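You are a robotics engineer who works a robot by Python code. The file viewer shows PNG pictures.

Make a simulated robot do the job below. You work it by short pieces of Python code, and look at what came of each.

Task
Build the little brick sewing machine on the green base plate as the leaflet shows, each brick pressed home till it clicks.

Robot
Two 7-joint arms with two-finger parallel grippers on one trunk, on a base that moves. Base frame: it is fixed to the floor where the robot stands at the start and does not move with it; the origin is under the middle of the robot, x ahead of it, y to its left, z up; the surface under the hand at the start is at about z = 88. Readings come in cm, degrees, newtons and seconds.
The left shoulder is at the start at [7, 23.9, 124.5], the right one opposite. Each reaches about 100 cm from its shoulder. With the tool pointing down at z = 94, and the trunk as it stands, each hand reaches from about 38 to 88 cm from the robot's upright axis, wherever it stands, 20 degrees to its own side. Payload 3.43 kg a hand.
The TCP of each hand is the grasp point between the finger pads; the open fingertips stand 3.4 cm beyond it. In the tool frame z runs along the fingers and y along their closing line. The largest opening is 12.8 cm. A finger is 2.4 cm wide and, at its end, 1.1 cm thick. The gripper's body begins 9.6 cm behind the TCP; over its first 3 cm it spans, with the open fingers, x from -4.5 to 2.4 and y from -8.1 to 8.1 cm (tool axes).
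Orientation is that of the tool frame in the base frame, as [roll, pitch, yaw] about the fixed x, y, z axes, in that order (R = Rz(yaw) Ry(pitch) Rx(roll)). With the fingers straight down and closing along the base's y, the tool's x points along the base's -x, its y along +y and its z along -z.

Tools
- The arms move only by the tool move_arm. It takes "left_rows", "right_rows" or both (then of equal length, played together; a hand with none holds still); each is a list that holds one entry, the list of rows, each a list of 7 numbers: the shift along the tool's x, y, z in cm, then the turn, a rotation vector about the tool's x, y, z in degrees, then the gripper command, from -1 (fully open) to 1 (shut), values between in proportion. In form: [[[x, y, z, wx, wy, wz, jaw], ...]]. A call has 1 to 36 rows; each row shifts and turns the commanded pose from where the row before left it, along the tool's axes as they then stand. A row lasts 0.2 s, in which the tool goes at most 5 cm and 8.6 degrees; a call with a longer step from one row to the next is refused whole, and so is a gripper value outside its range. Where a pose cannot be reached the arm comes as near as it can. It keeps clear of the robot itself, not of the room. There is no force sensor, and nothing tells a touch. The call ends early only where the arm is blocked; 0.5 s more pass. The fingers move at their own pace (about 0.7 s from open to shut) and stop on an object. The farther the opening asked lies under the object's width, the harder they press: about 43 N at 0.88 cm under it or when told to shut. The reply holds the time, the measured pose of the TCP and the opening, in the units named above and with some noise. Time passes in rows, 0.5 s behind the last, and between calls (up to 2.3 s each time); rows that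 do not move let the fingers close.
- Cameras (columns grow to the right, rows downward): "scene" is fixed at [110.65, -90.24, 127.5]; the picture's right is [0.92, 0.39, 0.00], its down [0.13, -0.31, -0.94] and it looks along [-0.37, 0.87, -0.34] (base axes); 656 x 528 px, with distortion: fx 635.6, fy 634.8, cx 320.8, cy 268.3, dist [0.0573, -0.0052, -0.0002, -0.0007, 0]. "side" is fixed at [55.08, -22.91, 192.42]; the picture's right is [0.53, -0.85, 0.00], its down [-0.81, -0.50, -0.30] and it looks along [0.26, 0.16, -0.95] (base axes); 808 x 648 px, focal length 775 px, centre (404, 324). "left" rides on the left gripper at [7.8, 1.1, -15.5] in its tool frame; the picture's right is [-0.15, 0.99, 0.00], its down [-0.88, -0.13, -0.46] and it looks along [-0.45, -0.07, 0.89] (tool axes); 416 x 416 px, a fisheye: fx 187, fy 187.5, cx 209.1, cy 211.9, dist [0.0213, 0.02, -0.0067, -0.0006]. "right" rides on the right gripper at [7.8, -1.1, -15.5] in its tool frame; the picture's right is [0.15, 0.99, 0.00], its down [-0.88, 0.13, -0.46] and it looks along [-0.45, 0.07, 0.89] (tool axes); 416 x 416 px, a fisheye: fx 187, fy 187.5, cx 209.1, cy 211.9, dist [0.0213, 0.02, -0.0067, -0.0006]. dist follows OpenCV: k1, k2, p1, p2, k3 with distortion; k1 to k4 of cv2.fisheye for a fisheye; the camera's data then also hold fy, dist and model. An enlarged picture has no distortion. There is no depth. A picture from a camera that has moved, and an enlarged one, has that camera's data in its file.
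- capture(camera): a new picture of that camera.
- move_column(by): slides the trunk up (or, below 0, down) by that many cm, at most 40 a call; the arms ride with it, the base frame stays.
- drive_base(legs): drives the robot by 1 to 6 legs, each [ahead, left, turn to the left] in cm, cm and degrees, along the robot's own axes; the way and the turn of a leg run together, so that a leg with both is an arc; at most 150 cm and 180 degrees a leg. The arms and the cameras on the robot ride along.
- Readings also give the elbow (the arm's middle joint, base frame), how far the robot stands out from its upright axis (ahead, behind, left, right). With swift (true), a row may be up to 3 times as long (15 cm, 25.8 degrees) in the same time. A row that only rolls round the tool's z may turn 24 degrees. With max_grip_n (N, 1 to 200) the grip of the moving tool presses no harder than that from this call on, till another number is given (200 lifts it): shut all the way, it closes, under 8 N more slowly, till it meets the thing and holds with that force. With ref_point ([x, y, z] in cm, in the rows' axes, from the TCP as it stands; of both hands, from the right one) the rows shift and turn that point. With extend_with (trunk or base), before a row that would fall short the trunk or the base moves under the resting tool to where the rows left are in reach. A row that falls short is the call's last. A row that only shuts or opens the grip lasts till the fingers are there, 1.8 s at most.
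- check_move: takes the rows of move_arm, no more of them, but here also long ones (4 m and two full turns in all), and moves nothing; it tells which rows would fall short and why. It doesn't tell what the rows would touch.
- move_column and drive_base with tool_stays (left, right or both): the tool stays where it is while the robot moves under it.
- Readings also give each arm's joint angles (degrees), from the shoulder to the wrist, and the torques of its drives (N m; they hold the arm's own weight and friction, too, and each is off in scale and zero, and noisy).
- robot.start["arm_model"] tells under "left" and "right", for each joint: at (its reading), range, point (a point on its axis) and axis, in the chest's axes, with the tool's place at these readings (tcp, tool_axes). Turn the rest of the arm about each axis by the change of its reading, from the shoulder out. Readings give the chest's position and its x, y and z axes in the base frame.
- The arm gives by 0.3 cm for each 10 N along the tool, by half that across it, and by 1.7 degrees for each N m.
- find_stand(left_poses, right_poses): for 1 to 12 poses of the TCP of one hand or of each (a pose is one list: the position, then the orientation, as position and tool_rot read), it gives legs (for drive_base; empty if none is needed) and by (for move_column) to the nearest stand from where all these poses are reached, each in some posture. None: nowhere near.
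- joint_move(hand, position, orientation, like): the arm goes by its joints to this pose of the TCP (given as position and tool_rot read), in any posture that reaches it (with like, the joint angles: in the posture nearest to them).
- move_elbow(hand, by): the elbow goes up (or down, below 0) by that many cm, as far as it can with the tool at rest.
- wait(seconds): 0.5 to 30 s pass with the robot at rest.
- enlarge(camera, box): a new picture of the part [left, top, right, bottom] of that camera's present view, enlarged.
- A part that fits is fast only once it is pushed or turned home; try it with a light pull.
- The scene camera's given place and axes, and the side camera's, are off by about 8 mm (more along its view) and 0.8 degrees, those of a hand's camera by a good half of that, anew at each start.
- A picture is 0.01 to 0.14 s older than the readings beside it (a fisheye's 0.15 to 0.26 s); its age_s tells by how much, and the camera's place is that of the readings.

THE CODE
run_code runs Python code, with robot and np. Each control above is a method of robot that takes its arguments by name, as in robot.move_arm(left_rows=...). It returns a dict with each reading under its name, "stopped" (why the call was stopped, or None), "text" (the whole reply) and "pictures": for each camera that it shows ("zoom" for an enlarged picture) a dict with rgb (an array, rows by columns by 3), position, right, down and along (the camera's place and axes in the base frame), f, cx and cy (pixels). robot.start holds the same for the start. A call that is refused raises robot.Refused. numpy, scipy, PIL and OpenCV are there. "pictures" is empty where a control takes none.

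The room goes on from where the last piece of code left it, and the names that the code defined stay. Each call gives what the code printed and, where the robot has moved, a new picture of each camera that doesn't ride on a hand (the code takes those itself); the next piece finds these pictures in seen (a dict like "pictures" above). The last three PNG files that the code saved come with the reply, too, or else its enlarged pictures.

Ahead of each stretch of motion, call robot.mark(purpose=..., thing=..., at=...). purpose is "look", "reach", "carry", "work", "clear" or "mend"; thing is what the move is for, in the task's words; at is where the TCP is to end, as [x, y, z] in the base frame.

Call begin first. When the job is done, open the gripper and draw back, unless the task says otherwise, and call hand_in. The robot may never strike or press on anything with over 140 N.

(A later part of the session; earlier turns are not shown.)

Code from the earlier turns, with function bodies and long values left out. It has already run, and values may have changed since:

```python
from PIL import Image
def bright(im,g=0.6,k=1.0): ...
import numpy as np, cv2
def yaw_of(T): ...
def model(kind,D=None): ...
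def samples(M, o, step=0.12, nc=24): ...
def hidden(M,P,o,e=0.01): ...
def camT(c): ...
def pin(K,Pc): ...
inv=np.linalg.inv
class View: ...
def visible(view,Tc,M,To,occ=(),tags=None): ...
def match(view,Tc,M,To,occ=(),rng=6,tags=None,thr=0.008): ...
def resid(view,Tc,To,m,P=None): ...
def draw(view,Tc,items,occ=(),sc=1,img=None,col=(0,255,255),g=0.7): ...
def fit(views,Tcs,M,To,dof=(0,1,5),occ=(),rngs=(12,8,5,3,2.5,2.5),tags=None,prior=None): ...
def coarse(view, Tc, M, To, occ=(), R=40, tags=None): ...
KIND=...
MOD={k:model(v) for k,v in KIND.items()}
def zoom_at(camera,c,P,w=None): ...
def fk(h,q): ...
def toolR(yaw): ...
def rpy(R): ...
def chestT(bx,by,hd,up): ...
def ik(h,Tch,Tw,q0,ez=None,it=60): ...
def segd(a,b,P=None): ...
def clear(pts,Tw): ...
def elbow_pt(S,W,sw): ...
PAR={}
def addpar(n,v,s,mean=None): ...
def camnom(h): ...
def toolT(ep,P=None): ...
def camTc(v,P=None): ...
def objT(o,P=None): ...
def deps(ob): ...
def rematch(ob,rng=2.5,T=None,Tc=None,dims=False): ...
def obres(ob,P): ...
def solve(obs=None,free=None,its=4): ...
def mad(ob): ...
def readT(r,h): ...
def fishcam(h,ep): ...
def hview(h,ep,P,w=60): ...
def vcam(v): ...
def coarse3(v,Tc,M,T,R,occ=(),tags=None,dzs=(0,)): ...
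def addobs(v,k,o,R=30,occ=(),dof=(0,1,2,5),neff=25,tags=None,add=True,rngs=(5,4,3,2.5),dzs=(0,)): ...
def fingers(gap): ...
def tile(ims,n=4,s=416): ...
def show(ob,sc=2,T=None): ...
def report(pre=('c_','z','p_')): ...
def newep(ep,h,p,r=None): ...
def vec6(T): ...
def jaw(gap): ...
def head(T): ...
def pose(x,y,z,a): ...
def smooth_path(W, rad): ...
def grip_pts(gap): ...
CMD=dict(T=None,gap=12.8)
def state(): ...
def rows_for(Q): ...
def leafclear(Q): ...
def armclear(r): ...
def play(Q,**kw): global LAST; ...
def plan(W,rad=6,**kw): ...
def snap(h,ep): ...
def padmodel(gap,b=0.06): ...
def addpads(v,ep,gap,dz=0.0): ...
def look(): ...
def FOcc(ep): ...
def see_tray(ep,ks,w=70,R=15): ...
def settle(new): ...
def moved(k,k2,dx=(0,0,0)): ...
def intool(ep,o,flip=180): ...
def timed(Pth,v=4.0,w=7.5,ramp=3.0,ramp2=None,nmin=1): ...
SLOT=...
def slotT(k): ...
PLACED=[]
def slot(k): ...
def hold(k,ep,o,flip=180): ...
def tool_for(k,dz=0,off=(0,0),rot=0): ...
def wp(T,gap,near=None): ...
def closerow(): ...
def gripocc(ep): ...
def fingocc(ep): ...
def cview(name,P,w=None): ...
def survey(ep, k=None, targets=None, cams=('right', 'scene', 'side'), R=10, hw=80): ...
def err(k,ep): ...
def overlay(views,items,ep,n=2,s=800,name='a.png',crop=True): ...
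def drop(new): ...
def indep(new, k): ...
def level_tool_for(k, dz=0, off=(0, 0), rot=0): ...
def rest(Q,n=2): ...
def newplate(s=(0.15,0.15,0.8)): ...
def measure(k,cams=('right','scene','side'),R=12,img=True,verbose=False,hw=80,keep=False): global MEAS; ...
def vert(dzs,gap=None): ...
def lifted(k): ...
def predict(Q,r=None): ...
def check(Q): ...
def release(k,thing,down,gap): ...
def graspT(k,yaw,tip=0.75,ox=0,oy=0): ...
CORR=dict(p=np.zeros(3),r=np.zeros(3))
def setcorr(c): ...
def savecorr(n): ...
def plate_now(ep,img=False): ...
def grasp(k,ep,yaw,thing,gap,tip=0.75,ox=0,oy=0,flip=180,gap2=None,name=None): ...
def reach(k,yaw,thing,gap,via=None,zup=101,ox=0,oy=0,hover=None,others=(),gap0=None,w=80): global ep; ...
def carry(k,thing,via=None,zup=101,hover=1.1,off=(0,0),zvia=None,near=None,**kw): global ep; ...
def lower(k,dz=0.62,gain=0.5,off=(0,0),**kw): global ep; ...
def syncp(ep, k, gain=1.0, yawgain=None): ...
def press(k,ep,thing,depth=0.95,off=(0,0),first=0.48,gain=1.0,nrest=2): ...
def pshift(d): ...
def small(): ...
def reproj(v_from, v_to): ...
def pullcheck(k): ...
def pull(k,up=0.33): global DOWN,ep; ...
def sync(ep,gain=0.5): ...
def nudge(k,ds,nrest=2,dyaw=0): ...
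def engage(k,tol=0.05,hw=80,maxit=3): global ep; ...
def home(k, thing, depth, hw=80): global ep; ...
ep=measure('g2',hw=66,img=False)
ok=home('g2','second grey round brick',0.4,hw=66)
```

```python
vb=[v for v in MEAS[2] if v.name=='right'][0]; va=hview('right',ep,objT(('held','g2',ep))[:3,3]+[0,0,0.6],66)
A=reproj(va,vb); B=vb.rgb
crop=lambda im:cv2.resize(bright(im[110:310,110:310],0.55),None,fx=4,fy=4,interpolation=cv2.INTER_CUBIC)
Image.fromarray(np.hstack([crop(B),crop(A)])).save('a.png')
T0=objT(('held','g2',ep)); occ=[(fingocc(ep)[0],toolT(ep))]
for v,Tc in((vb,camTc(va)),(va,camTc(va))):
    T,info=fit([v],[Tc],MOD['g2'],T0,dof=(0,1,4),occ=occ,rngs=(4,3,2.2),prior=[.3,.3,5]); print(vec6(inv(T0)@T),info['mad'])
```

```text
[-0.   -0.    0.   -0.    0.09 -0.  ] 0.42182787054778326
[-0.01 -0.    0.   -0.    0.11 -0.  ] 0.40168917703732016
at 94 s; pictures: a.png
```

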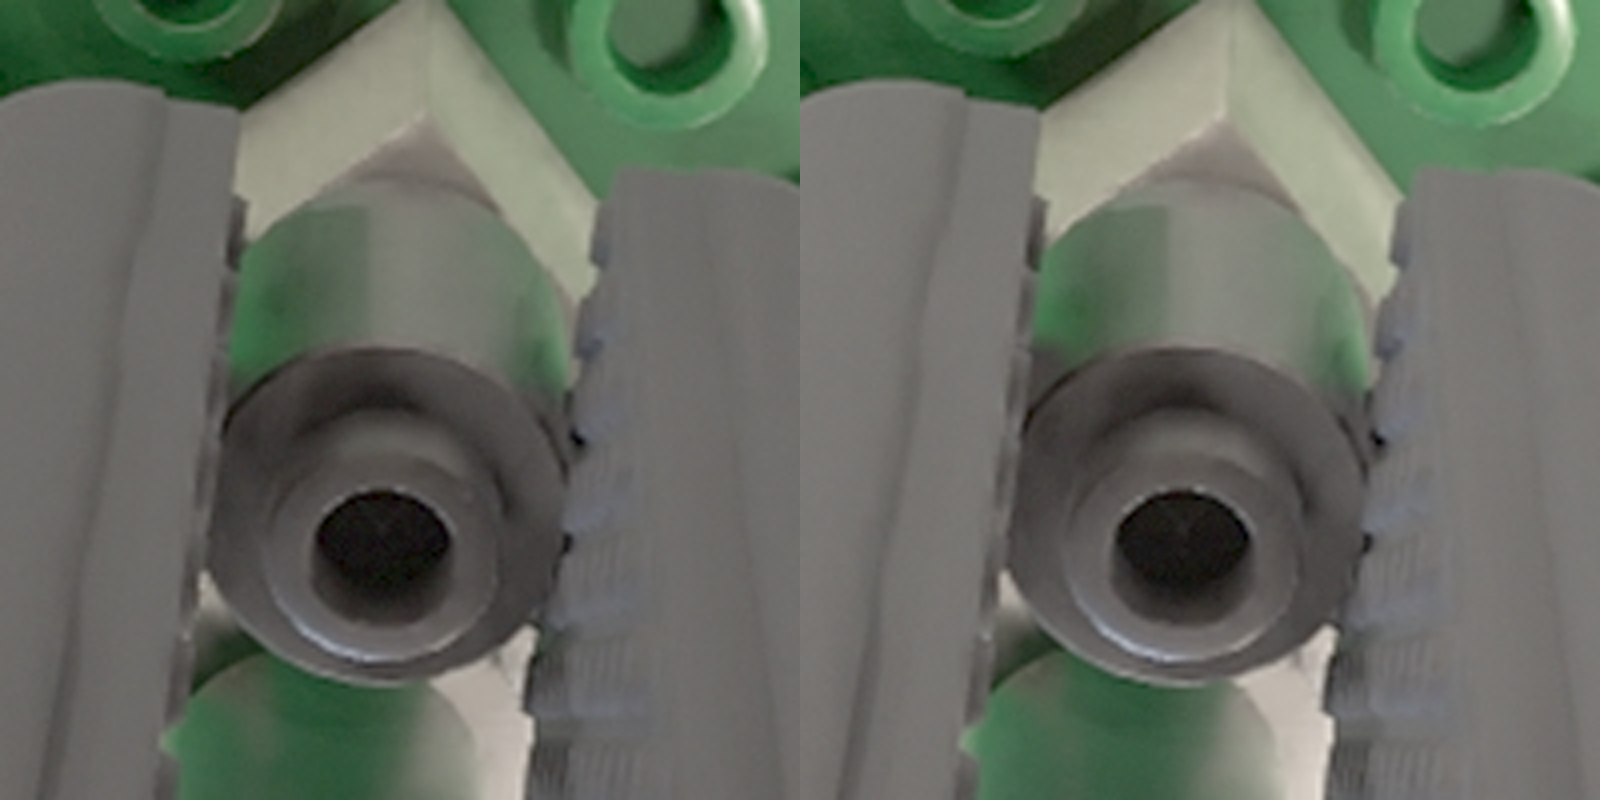

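```python
robot.mark(purpose='work',thing='second grey round brick',at=[float(t) for t in level_tool_for('g2',0)[:3,3]])
r=play(vert([-0.2,-0.4,-0.6,-0.8,-0.8,-0.8]))
ep=measure('g2',hw=66,img=False); small()
```

```text
rows 6 t 95.2 stopped None | pos [65.38, 24.35, 94.77] rot [-179.9, 0.1, 119.5] off [-0.14  0.12  0.41] gap 1.43 
   q [74.9, 9.4, -99.4, 66.2, -99.4, 73.3, -24.1] elbow [64.98, -8.14, 128.74] armclear 13.4 chest z 140.32 tau [22.31, -3.24, 6.36, -0.63, -0.22, -0.37, 0.07]
fits 15 median mad 0.36 poor []
   ('right',) [-0.01  0.01  0.04  0.12  0.19 -0.18]
   ('scene', 'side') [-0.03  0.01 -0.01  0.12  0.19 -0.16]
err [ 0.    0.01 -0.    0.12  0.19 -0.19] grip [ 0.12 -0.   -0.12  0.1   0.29 -0.  ]
plate [  63.2    19.01 -105.4 ] n [-0.03  0.05  0.05 -0.1   0.02  0.03] actual-cmd [ 0.12 -0.06 -0.4  -0.03 -0.1   0.02]
at 95 s; pictures: scene, side, a.png
```

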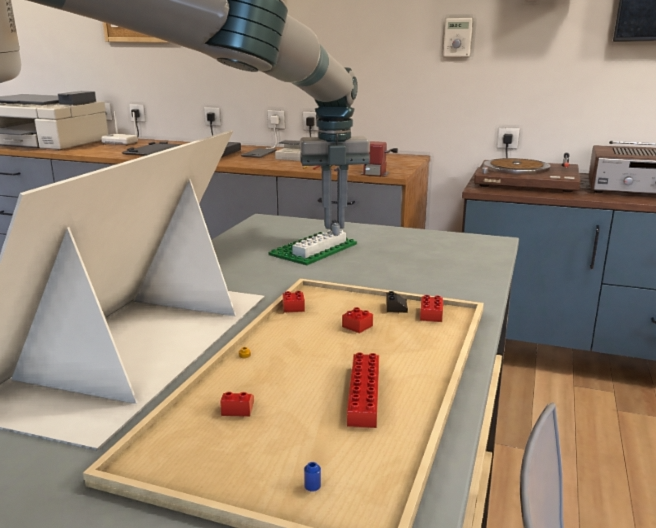

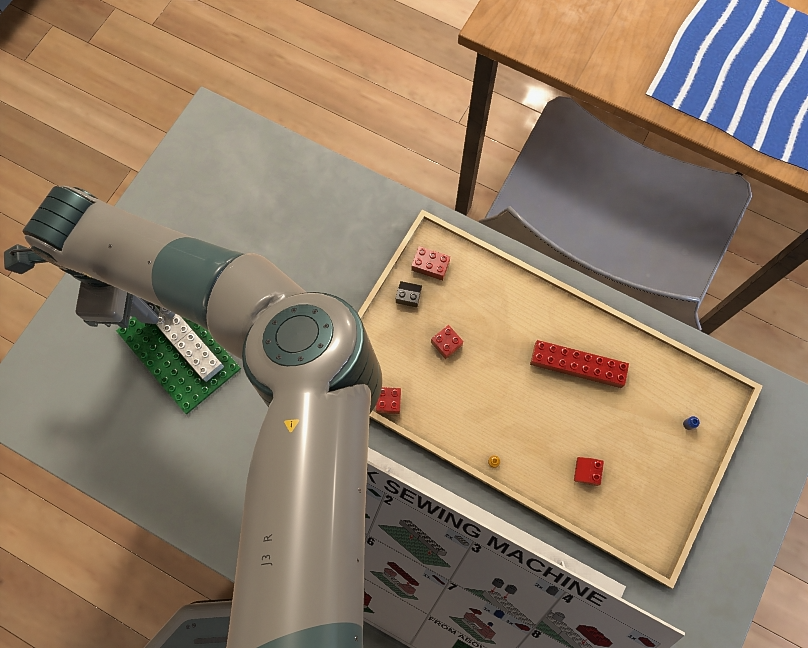

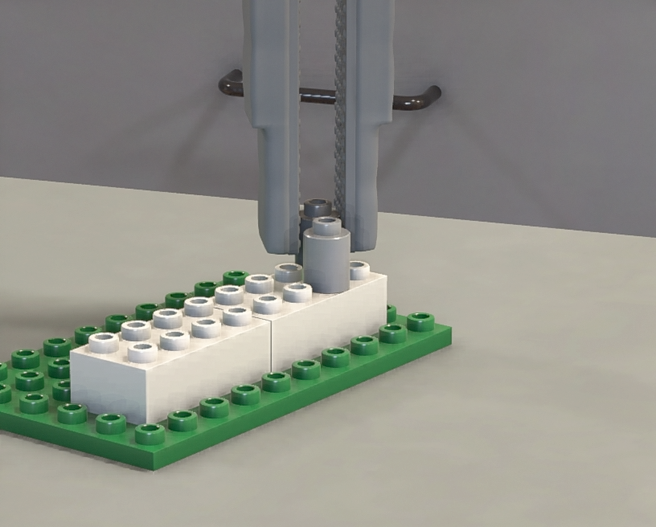

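```python
def unload_release(k,thing,gap,d=None):
    d=-vec6(inv(CMD['T'])@toolT(ep))[2] if d is None else d
    robot.mark(purpose='clear',thing=thing,at=[float(t) for t in np.array(state()[:3])+[0,0,7]])
    n=max(1,int(round(d/0.45))); Q=np.vstack([vert(list(np.linspace(0,d,n+1)[1:])+[d]),vert([d],gap)]); r=play(Q); PLACED.append(k); return r
def recentre(ep):
    # fold the lateral offset seen at the plate into the saved correction
    e=toolT(ep)[:3,3]-CMD['T'][:3,3]; e[2]=0; c={k:v.copy() for k,v in CORR.items()}; c['p']+=0.7*e; setcorr(c); savecorr('plate')
recentre(ep)
r=unload_release('g2','second grey round brick',3.8)
r=reach('r23',PAR['o_r23'][2]+180,'red 2x3 brick',4.4,others=('bs','rb'),via=[80,9],zup=102,oy=0.12,w=85)
```

```text
corr plate [-0.09  0.03  0.09] [ 0.43 -0.07  0.24]
rows 3 t 96.2 stopped None | pos [65.38, 24.37, 94.75] rot [-180.0, 0.1, 119.4] off [-0.06  0.09 -0.  ] gap 3.83 
   q [75.0, 9.5, -99.4, 66.5, -99.4, 73.4, -23.9] elbow [65.12, -8.44, 128.76] armclear 13.5 chest z 140.29 tau [28.66, -2.17, 7.36, 0.19, -0.23, 0.09, 0.22]
rows 21 hand-leaflet 16.8 arm axis-leaflet 13.4 pred q [ 74.  37. -96.  54. -91.  70. -50.] elbow [ 71. -28. 130.] | every row is in reach
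rows 21 t 101.1 stopped None | pos [92.35, -4.23, 95.28] rot [179.9, 0.0, 102.9] off [-0.11  0.02 -0.05] gap 4.35 
   q [73.7, 38.1, -94.6, 56.0, -92.9, 70.4, -48.0] elbow [70.88, -28.52, 130.75] armclear 17.2 chest z 140.79 tau [27.01, 1.92, 6.94, -0.3, -0.15, 0.17, 0.26]
r23 [-0.04  0.02  0.05] 0.28 530
bs [-0.02  0.02  0.08] 0.2 280
rb [-0.04 -0.02 -0.02] 0.24 389
mad [0.29, 0.28, 0.25]
o_r23 [ 92.34  -4.28 -77.05] [0.02 0.03 0.1 ]
n_R37 [-0.01  0.03  0.01 -0.01 -0.02  0.02] [0.02 0.02 0.02 0.05 0.05 0.04]
actual-cmd [-0.03 -0.07 -0.02 -0.08 -0.03  0.06]
brick in tool [ 0.04 -0.07  6.62] yaw diff 0.07847905633093433
plate [  63.2    19.02 -105.44] [('sc', 'plate', 0.39), ('sc', 'w1', 0.44), ('sc', 'w2', 0.43), ('sc', 'g1', 0.46), ('si', 'plate', 0.29), ('si', 'w1', 0.26), ('si', 'w2', 0.3), ('si', 'g1', 0.41), ('si', 'g2', 0.33)]
at 101 s; pictures: scene, side, a.png
```

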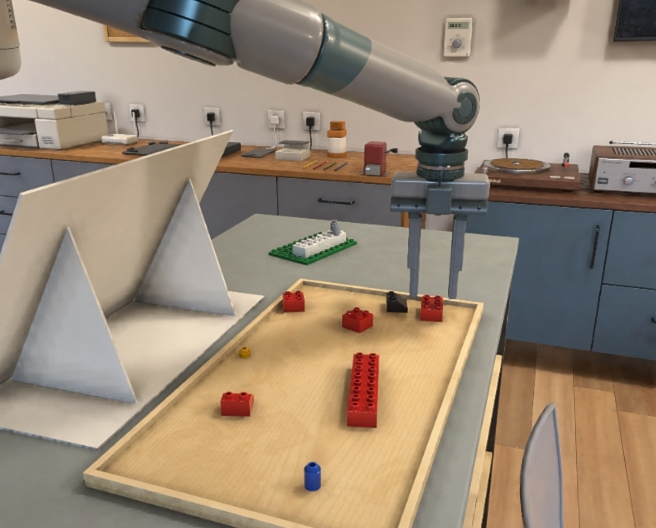

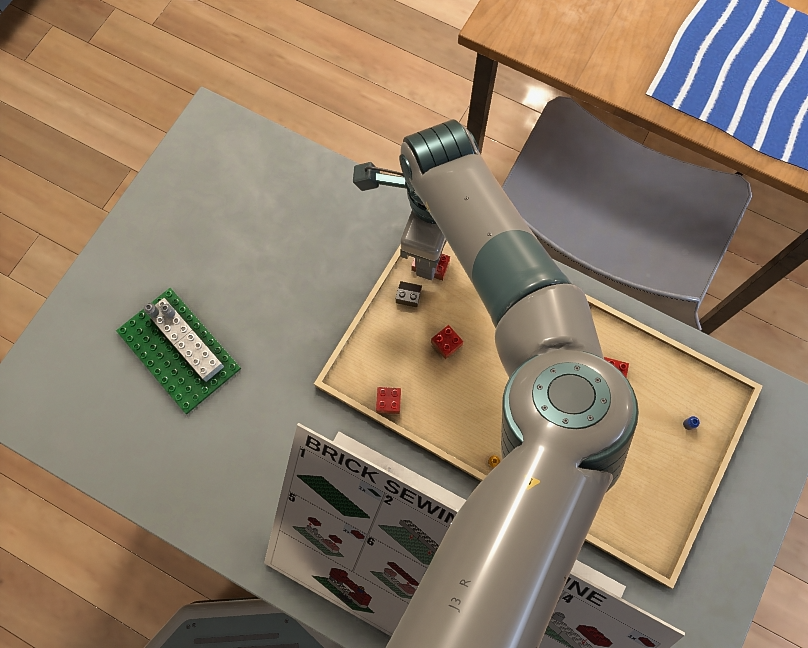

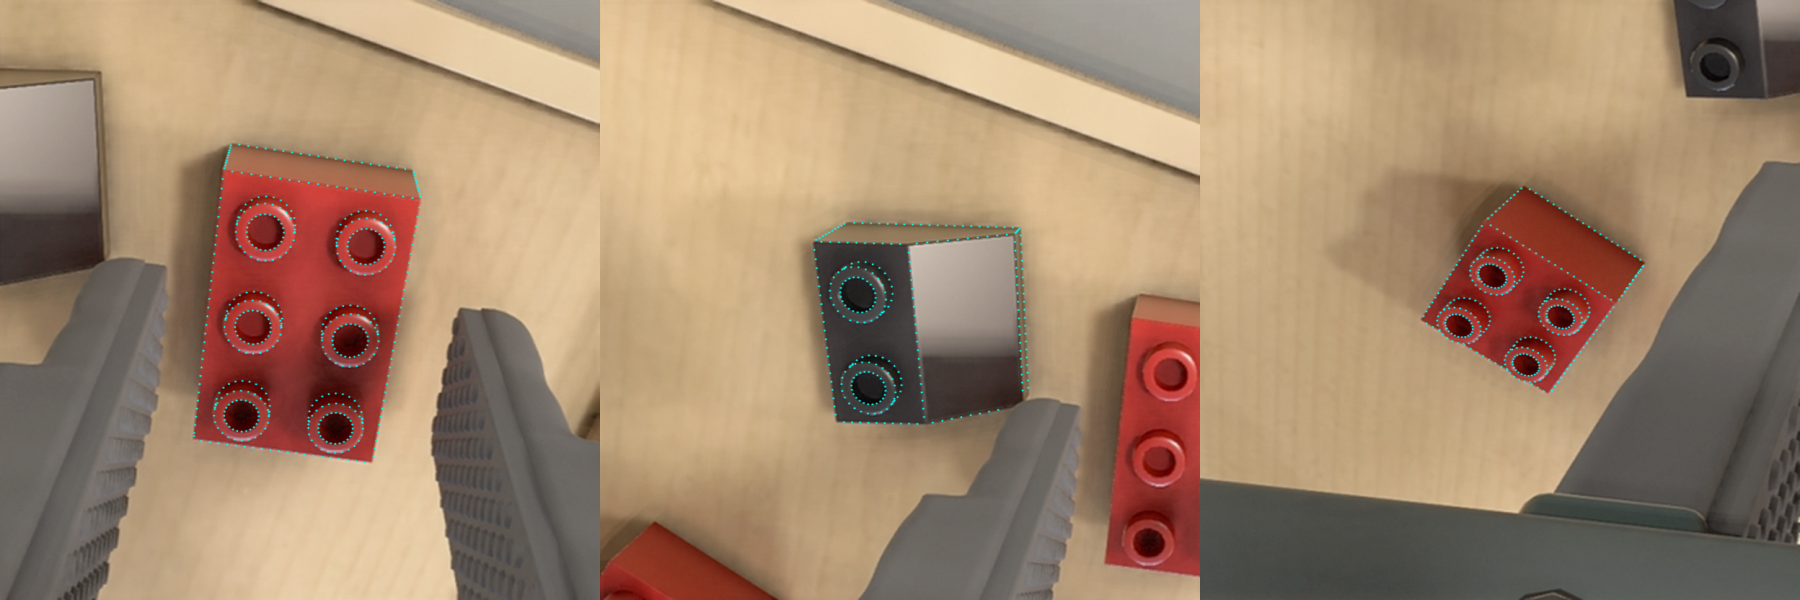

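```python
def engage(k,hw=80,maxit=4,tol=0.045):
    global ep
    rnd=KIND[k][0]=='round'; free=vec6(inv(CMD['T'])@toolT(ep))[2]   # actual below command, in free air
    for it in range(maxit+1):
        e=err(k,ep); yw=0 if rnd else e[5]; L=np.hypot(e[0],e[1])
        if it and e[2]<0.365 and L<tol: print('engaged'); small(); return True
        if it==maxit: break
        dy=-0.8*yw if abs(yw)>0.2 else 0
        if e[2]>0.46:
            d=-0.75*e[:2]; zt=0.3 if L<0.3 else 0.55
            z1=min(0,0.58-e[2]) if L<0.3 else zt-e[2]
            nudge(k,[(d[0]*0.7,d[1]*0.7,z1*0.6),(d[0],d[1],z1),(d[0],d[1],(z1+zt-e[2])/2),(d[0],d[1],zt-e[2])],2,dy)
        else:
            load=free-vec6(inv(CMD['T'])@toolT(ep))[2]; dz=load-0.13; d=-1.15*e[:2]
            nudge(k,[(d[0]*0.4,d[1]*0.4,max(dz,0)+0.02),(d[0],d[1],max(dz,0)+0.02),(d[0],d[1],dz)],2,dy)
        ep=measure(k,hw=hw,img=False)
    print('not engaged'); small(); return False
r=grasp('r23',ep,PAR['o_r23'][2]+180,'red 2x3 brick',4.4,oy=0.1)
assert 2.8<r['right_finger_gap']<3.3
r=carry('r23','red 2x3 brick',hover=0.95,via=[79,7],zup=100)
```

```text
corr r23 [-0.12  0.01  0.1 ] [ 0.42 -0.11  0.21]
rows 8 t 103.1 stopped None | pos [92.36, -4.37, 92.88] rot [-180.0, 0.0, 102.9] off [-0.08 -0.12  0.  ] gap 3.01 
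   q [71.6, 36.4, -94.4, 52.5, -92.8, 68.6, -49.8] elbow [70.34, -27.73, 129.05] armclear 15.8 chest z 140.79 tau [26.2, 1.69, 6.37, -0.94, -0.1, 0.03, 0.1]
rows 20 hand-leaflet 15.0 arm axis-leaflet 12.1 pred q [  73.   23.  -98.   88. -105.   75.   30.] elbow [ 69. -17. 129.] | every row is in reach
rows 20 t 108.0 stopped None | pos [63.55, 14.89, 95.66] rot [179.8, 0.4, 74.3] off [-0.12  0.16  0.08] gap 3.01 
   q [74.5, 22.6, -99.6, 89.1, -104.7, 74.8, 31.3] elbow [68.83, -17.16, 129.12] armclear 12.5 chest z 140.66 tau [25.02, -1.07, 8.76, 1.11, -0.04, -0.06, 0.13]
fits 16 median mad 0.31 poor [('sc', 'w1', 0.59), ('si', 'r23', 0.57)]
   ('right',) [-0.11 -0.16  0.97  0.14 -0.46 -0.12]
   ('scene', 'side') [-0.06 -0.11  0.94  0.14 -0.46 -0.28]
err [-0.08 -0.14  0.92  0.14 -0.46  0.  ] grip [ 0.03  0.   -0.06  0.11 -0.08  0.2 ]
plate [  63.2    19.01 -105.44] n [ 0.07 -0.01  0.    0.05  0.03 -0.03] actual-cmd [ 0.13 -0.14 -0.04 -0.03 -0.38  0.2 ]
at 108 s; pictures: scene, side, a.png
```

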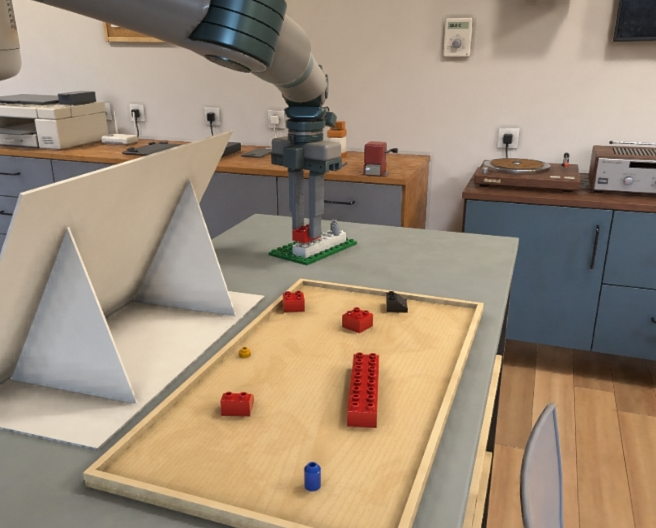

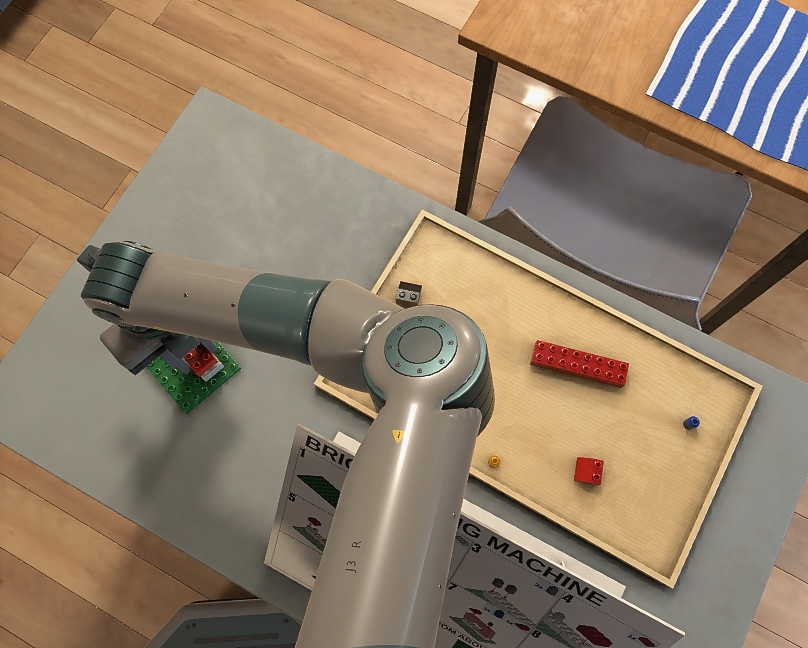

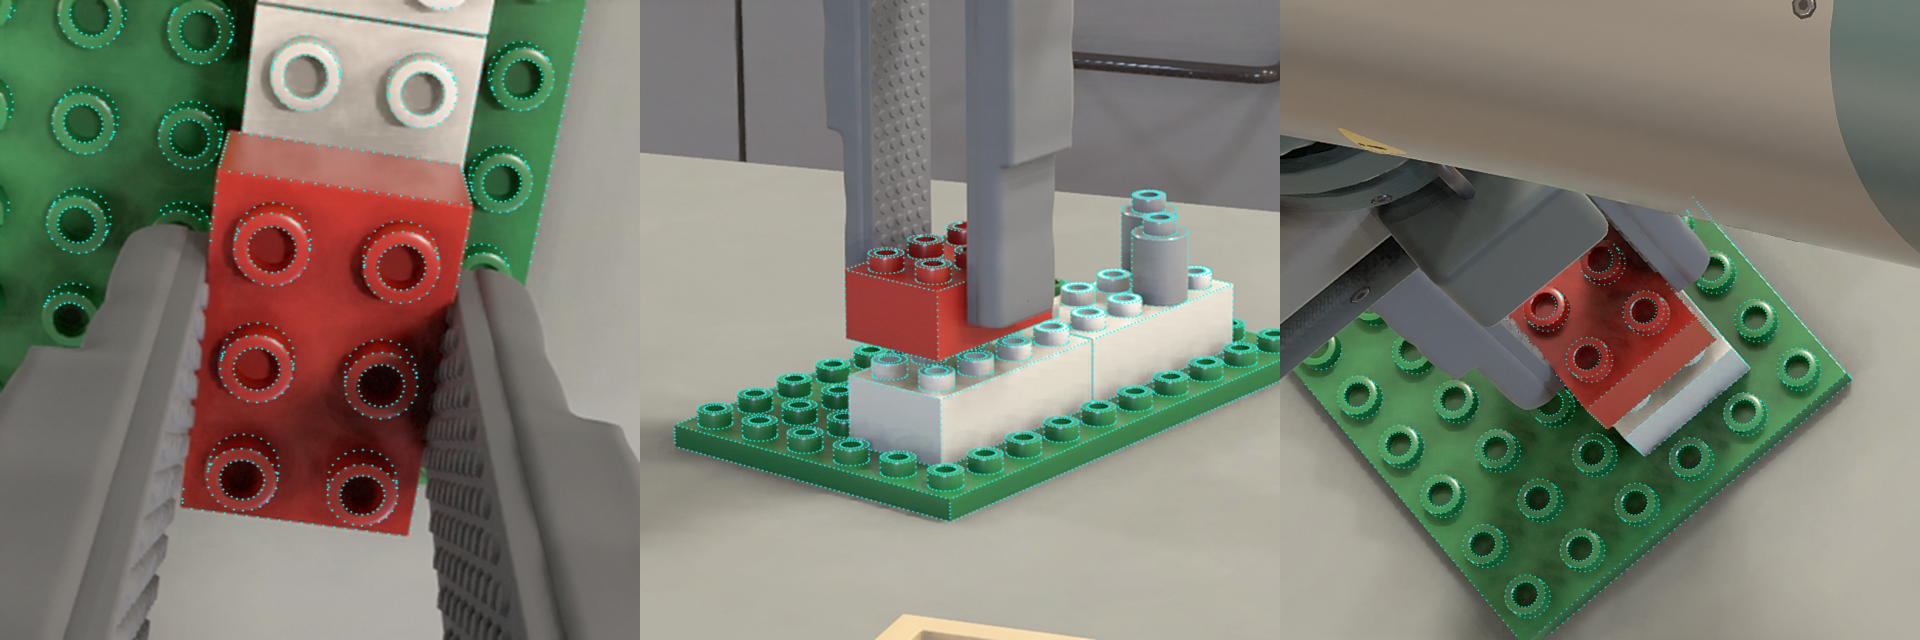

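```python
ok=engage('r23')
if ok: ok=home('r23','red 2x3 brick',0.95)
if ok: res=pull('r23',0.3)
```

```text
rows 6 t 109.3 stopped None | pos [63.7, 14.57, 95.09] rot [179.8, 0.4, 74.3] off [-0.06 -0.08  0.13] gap 3.01 
   q [74.0, 22.7, -99.8, 88.8, -105.1, 74.4, 31.1] elbow [69.03, -17.41, 128.9] armclear 12.0 chest z 140.66 tau [24.8, -1.7, 8.08, 0.4, -0.19, -0.01, 0.28]
fits 15 median mad 0.28 poor [('sc', 'w1', 0.58)]
   ('right',) [ 0.13  0.08  0.46  0.21 -0.35 -0.19]
   ('scene', 'side') [ 0.14  0.09  0.44  0.21 -0.35 -0.34]
err [ 0.14  0.09  0.43  0.21 -0.35 -0.22] grip [ 0.01 -0.   -0.04  0.09  0.07  0.02]
plate [  63.19   19.01 -105.45] n [ 0.04 -0.02  0.01  0.06  0.02  0.01] actual-cmd [-0.04 -0.03 -0.15 -0.12 -0.42  0.25]
rows 5 t 110.4 stopped None | pos [63.66, 14.91, 95.03] rot [179.9, 0.4, 74.7] off [-0.05  0.08  0.09] gap 3.01 
   q [74.0, 22.3, -99.8, 88.4, -105.0, 74.4, 30.6] elbow [68.47, -17.43, 128.86] armclear 12.1 chest z 140.66 tau [23.86, -1.47, 8.07, 0.96, -0.19, -0.05, 0.25]
fits 15 median mad 0.29 poor [('sc', 'w1', 0.7)]
   ('right',) [-0.02 -0.01  0.38  0.03 -0.4   0.05]
   ('scene', 'side') [-0.   -0.01  0.35  0.03 -0.4  -0.06]
err [-0.   -0.01  0.35  0.03 -0.4   0.03] grip [ 0.01 -0.01 -0.03 -0.11  0.05 -0.01]
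plate [  63.16   19.09 -105.26] n [0.01 0.01 0.05 0.   0.02 0.  ] actual-cmd [ 0.02 -0.06 -0.08 -0.14 -0.45 -0.04]
engaged
rows 8 t 112.1 stopped None | pos [63.6, 14.85, 94.86] rot [179.9, 0.3, 74.8] off [-0.11  0.02  1.14] gap 3.01 
   q [73.6, 22.2, -99.8, 87.7, -105.3, 74.0, 30.1] elbow [68.48, -17.0, 128.3] armclear 11.7 chest z 140.64 tau [16.73, -0.91, 3.64, -1.68, -0.56, -0.74, 0.21]
fits 15 median mad 0.31 poor []
   ('right',) [-0.02 -0.01  0.04 -0.01 -0.13  0.07]
   ('scene', 'side') [-0.   -0.01 -0.   -0.01 -0.13 -0.05]
err [-0.   -0.01 -0.   -0.01 -0.13  0.01] grip [ 0.01 -0.02 -0.04 -0.16  0.16 -0.05]
plate [  63.16   19.09 -105.27] n [ 0.08  0.08  0.13 -0.02  0.05  0.02] actual-cmd [ 0.01 -0.06 -0.95 -0.15 -0.29 -0.06]
home True
rows 6 t 113.4 stopped None | pos [63.67, 14.87, 94.89] rot [179.9, 0.5, 74.8] off [-0.04  0.04 -0.08] gap 3.01 
   q [73.8, 22.3, -99.7, 88.3, -105.1, 74.5, 30.4] elbow [68.84, -16.88, 128.85] armclear 11.9 chest z 140.68 tau [26.66, -0.59, 8.76, 1.23, -0.16, 0.02, 0.22]
scene plate moved in picture by (0, -6) px = up 0.20 cm corr 0.96
right plate moved in picture by (0, 0) px  corr 0.995
at 113 s; pictures: scene, side, a.png
```

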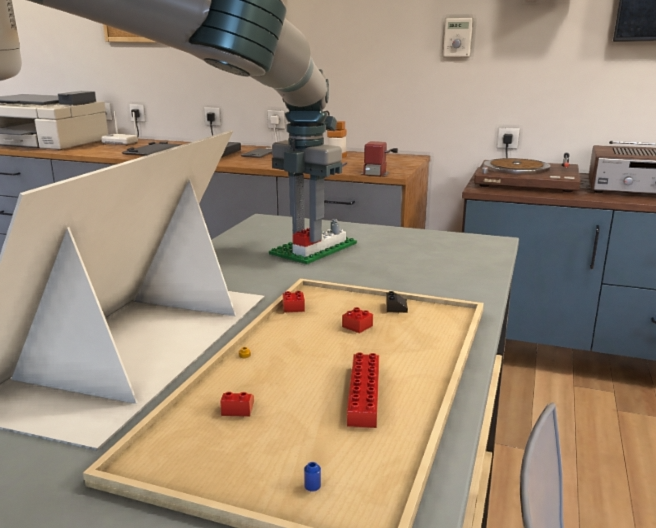

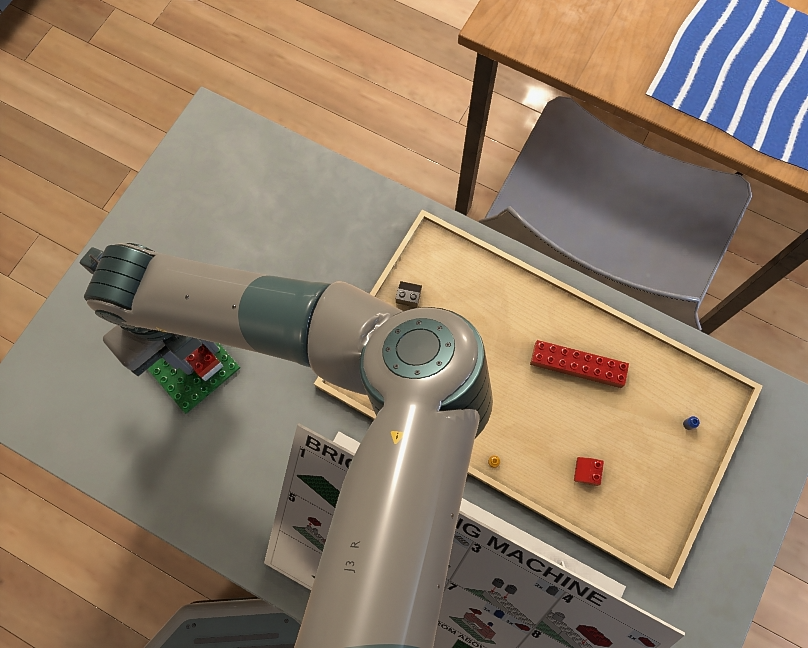

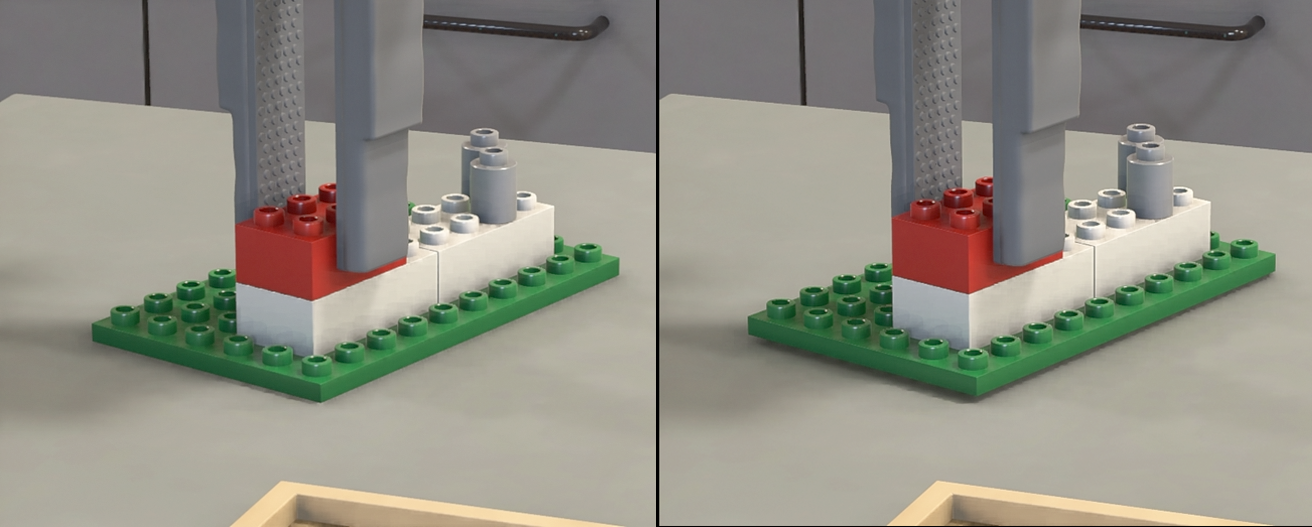

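```python
SLOT['ra']=(1.5,3.5,2,0); SLOT['rb']=(7.5,3.5,2,0)
def engage(k,hw=80,maxit=4,tol=0.045):
    global ep
    rnd=KIND[k][0]=='round'; free=vec6(inv(CMD['T'])@toolT(ep))[2]   # actual below command, in free air
    for it in range(maxit+1):
        e=err(k,ep); yw=0 if rnd else e[5]; L=np.hypot(e[0],e[1])
        if it and e[2]<0.37 and L<tol: print('engaged'); small(); return True
        if it==maxit: break
        dy=-0.8*yw if abs(yw)>0.2 else 0
        if e[2]>0.47:
            tr=(slot(k)[:3,:3].T@(toolT(ep)[:3,3]-CMD['T'][:3,3]))[:2]
            d=-(e[:2]-0.65*tr) if it==0 else -0.85*e[:2]; zt=0.31 if L<0.45 else 0.55
            z1=min(0,0.58-e[2]) if L<0.45 else zt-e[2]
            nudge(k,[(d[0]*0.7,d[1]*0.7,z1*0.6),(d[0],d[1],z1),(d[0],d[1],(z1+zt-e[2])/2),(d[0],d[1],zt-e[2])],2,dy)
        else:
            load=free-vec6(inv(CMD['T'])@toolT(ep))[2]; dz=load-0.13; d=-1.15*e[:2]
            nudge(k,[(d[0]*0.4,d[1]*0.4,max(dz,0)+0.02),(d[0],d[1],max(dz,0)+0.02),(d[0],d[1],dz)],2,dy)
        ep=measure(k,hw=hw,img=False)
    print('not engaged'); small(); return False
r=release('r23','red 2x3 brick',0.3,5.0)
YRA=PAR['o_ra'][2]+90
r=reach('ra',YRA,'first red 2x2 brick',4.4,others=('rb','bs'),via=[74,3],zup=102,ox=0.25,w=85)
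```

```text
rows 4 t 114.9 stopped None | pos [63.72, 14.92, 94.68] rot [179.9, 0.3, 74.7] off [0.01 0.09 0.01] gap 5.03 
   q [74.5, 22.3, -100.7, 88.4, -104.7, 73.6, 30.8] elbow [68.54, -17.07, 129.22] armclear 12.0 chest z 140.46 tau [26.03, -2.2, 8.36, 1.35, -0.06, 0.12, 0.13]
rows 18 hand-leaflet 5.8 arm axis-leaflet 11.9 pred q [  72.   55. -100.  105. -107.   70.   61.] elbow [ 69. -41. 132.] | every row is in reach
rows 18 t 119.2 stopped None | pos [72.63, -9.7, 95.18] rot [-179.8, 0.0, 29.1] off [-0.03  0.03 -0.16] gap 4.45 
   q [71.6, 55.2, -98.8, 106.0, -107.6, 70.2, 61.5] elbow [69.2, -41.5, 131.25] armclear 11.8 chest z 140.47 tau [18.5, 2.75, 8.96, 0.0, -0.25, 0.08, 0.27]
ra [-0.05  0.05 -0.13] 0.24 377
rb [-0.06  0.06 -0.12] 0.22 406
bs [-0.05  0.05 -0.12] 0.3 273
mad [0.27, 0.27, 0.24]
o_ra [ 72.43  -9.84 -61.08] [0.02 0.02 0.09]
n_R43 [ 0.02  0.06 -0.11 -0.04  0.    0.01] [0.02 0.02 0.02 0.06 0.05 0.03]
actual-cmd [ 0.03  0.05 -0.04  0.12 -0.04 -0.17]
brick in tool [-0.27 -0.05  6.66] yaw diff -0.16042043369526482
plate [  63.19   19.16 -105.27] [('sc', 'plate', 0.36), ('sc', 'w1', 0.59), ('sc', 'w2', 0.44), ('sc', 'g1', 0.42), ('sc', 'r23', 0.42), ('si', 'plate', 0.3), ('si', 'w1', 0.58), ('si', 'w2', 0.34), ('si', 'g1', 0.5), ('si', 'r23', 0.39)]
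at 119 s; pictures: scene, side, a.png
```

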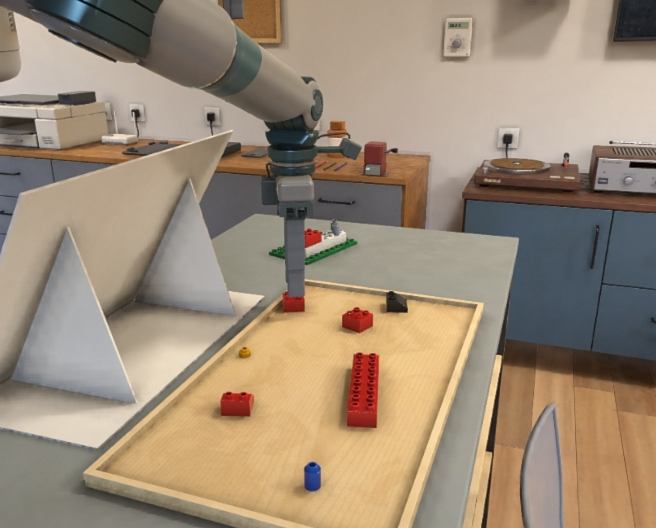

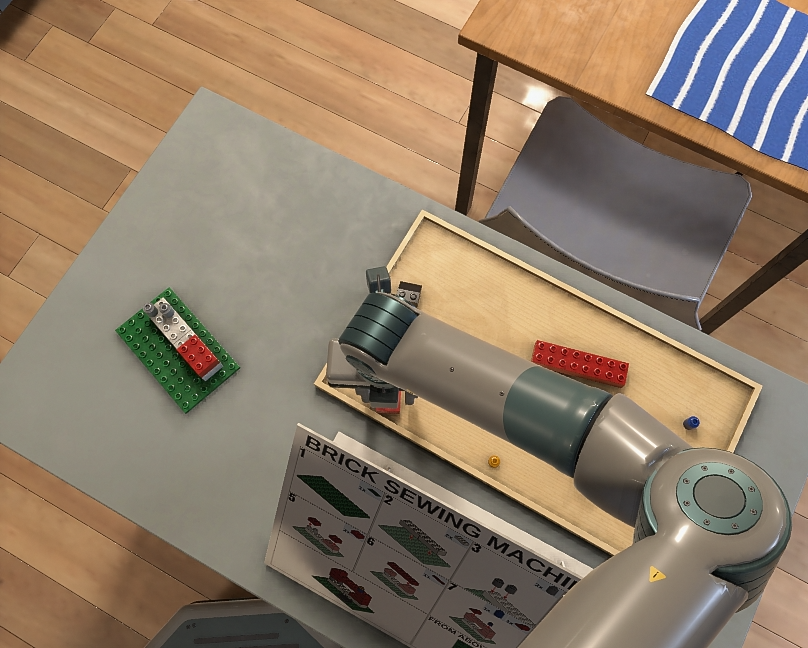

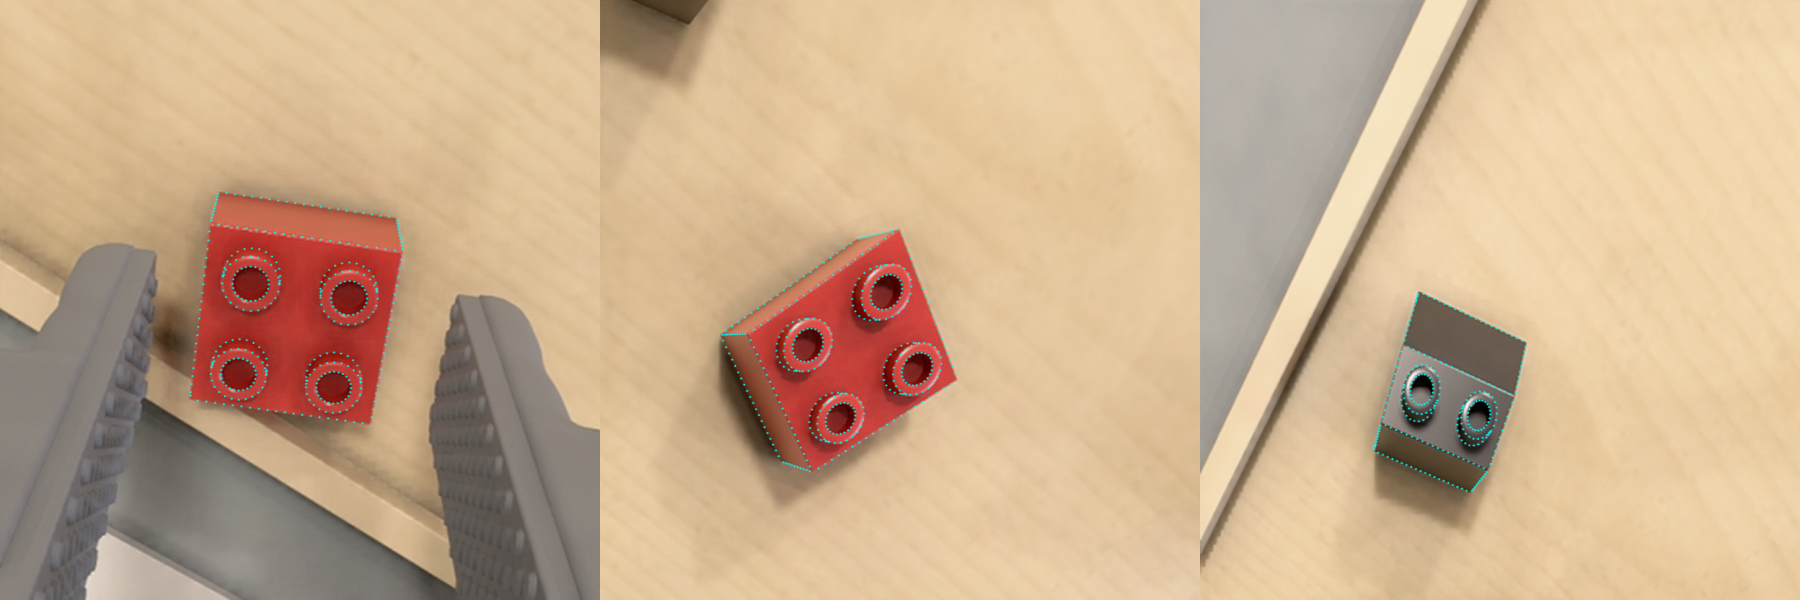

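```python
r=grasp('ra',ep,PAR['o_ra'][2]+90,'first red 2x2 brick',4.4,tip=0.98,ox=0.25)
assert 2.8<r['right_finger_gap']<3.3
r=carry('ra','first red 2x2 brick',hover=0.95,via=[74,4],zup=101,zvia=103.5)
```

```text
corr ra [-0.06  0.01  0.11] [ 0.47 -0.03  0.32]
rows 7 t 121.0 stopped None | pos [72.72, -9.72, 93.21] rot [179.8, 0.3, 28.7] off [ 0.07 -0.    0.11] gap 3.02 
   q [70.4, 53.9, -100.4, 103.7, -108.7, 67.9, 61.7] elbow [69.24, -40.42, 130.58] armclear 11.2 chest z 140.57 tau [19.34, 3.38, 9.25, 1.33, -0.09, 0.15, 0.19]
rows 20 hand-leaflet 5.7 arm axis-leaflet 11.4 pred q [ 77.  11. -98.  68. -99.  75.  20.] elbow [ 66.  -9. 130.] | every row is in reach
rows 20 t 126.1 stopped None | pos [65.94, 23.65, 97.74] rot [179.9, 0.2, 74.6] off [-0.12  0.04  0.02] gap 3.02 
   q [76.5, 11.4, -97.6, 69.7, -99.4, 76.0, 21.6] elbow [65.86, -9.23, 130.37] armclear 15.2 chest z 140.61 tau [28.22, -2.09, 8.09, 0.19, -0.15, 0.11, 0.2]
fits 19 median mad 0.36 poor [('sc', 'w1', 0.58), ('sc', 'g1', 0.58), ('si', 'w1', 0.59)]
   ('right',) [-0.08 -0.1   0.92  0.12 -0.08  0.04]
   ('scene', 'side') [-0.04 -0.08  0.87  0.12 -0.08 -0.08]
err [-0.05 -0.09  0.86  0.12 -0.08 -0.01] grip [ 0.01 -0.   -0.06  0.01  0.09  0.14]
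plate [  63.19   19.16 -105.28] n [ 0.07 -0.04  0.01  0.04  0.05  0.04] actual-cmd [ 0.07 -0.09  0.02 -0.11 -0.17  0.15]
at 126 s; pictures: scene, side, a.png
```

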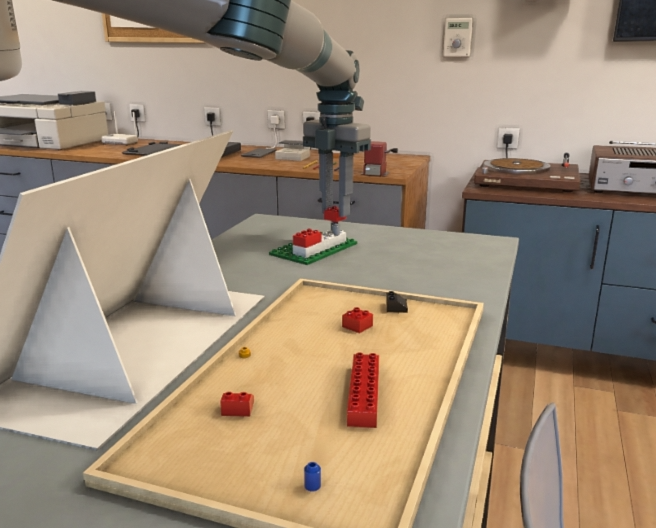

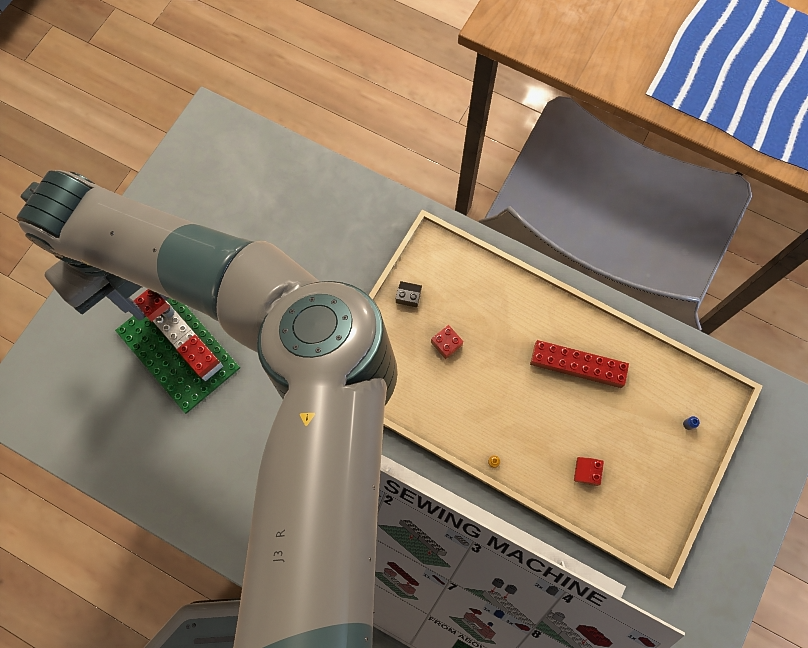

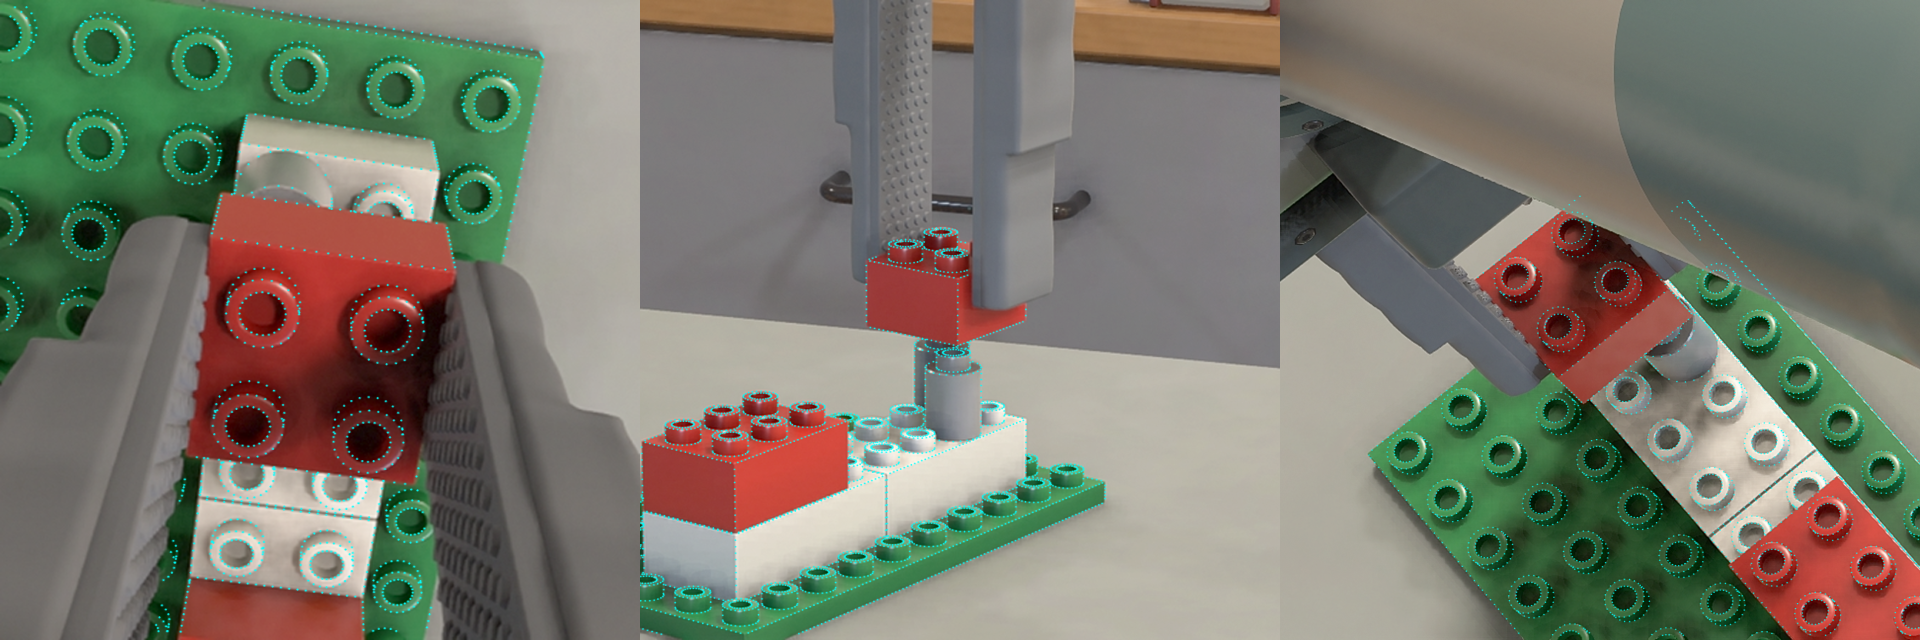

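```python
ok=engage('ra')
if ok: ok=home('ra','first red 2x2 brick',0.55)
```

```text
rows 6 t 127.3 stopped None | pos [65.95, 23.66, 97.16] rot [179.9, 0.2, 74.6] off [-0.14  0.06 -0.01] gap 3.02 
   q [76.1, 11.3, -97.7, 69.0, -99.6, 75.6, 21.2] elbow [65.69, -9.11, 130.14] armclear 14.9 chest z 140.62 tau [27.55, -2.97, 8.02, 0.35, -0.19, -0.03, 0.17]
fits 18 median mad 0.295 poor [('sc', 'w1', 0.57), ('si', 'w1', 0.65)]
   ('right',) [-0.02 -0.01  0.38  0.05 -0.09  0.03]
   ('scene', 'side') [-0.01 -0.    0.33  0.05 -0.09 -0.05]
err [-0.01 -0.    0.34  0.05 -0.09  0.  ] grip [-0.   -0.01 -0.04 -0.11  0.13  0.09]
plate [  63.21   19.17 -105.32] n [0.07 0.04 0.05 0.01 0.03 0.04] actual-cmd [ 0.03 -0.01  0.02 -0.16 -0.22  0.14]
engaged
rows 7 t 128.8 stopped None | pos [66.04, 23.73, 96.88] rot [179.9, 0.3, 74.6] off [-0.05  0.13  0.61] gap 3.02 
   q [75.8, 10.9, -97.8, 68.1, -99.6, 75.4, 20.7] elbow [65.35, -8.95, 129.35] armclear 14.6 chest z 140.56 tau [21.81, -2.27, 4.82, -0.25, -0.52, -0.46, 0.25]
fits 18 median mad 0.29 poor [('sc', 'w1', 0.59), ('si', 'w1', 0.61)]
   ('right',) [-0.02 -0.    0.04 -0.   -0.17  0.01]
   ('scene', 'side') [-0.01 -0.   -0.01 -0.   -0.17 -0.09]
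err [-0.01 -0.    0.   -0.   -0.17 -0.04] grip [ 0.   -0.01 -0.04 -0.12  0.11  0.06]
plate [  63.21   19.17 -105.31] n [-0.03  0.02  0.02 -0.01  0.02  0.04] actual-cmd [ 0.04 -0.01 -0.55 -0.12 -0.29  0.15]
home True
at 129 s; pictures: scene, side, a.png
```

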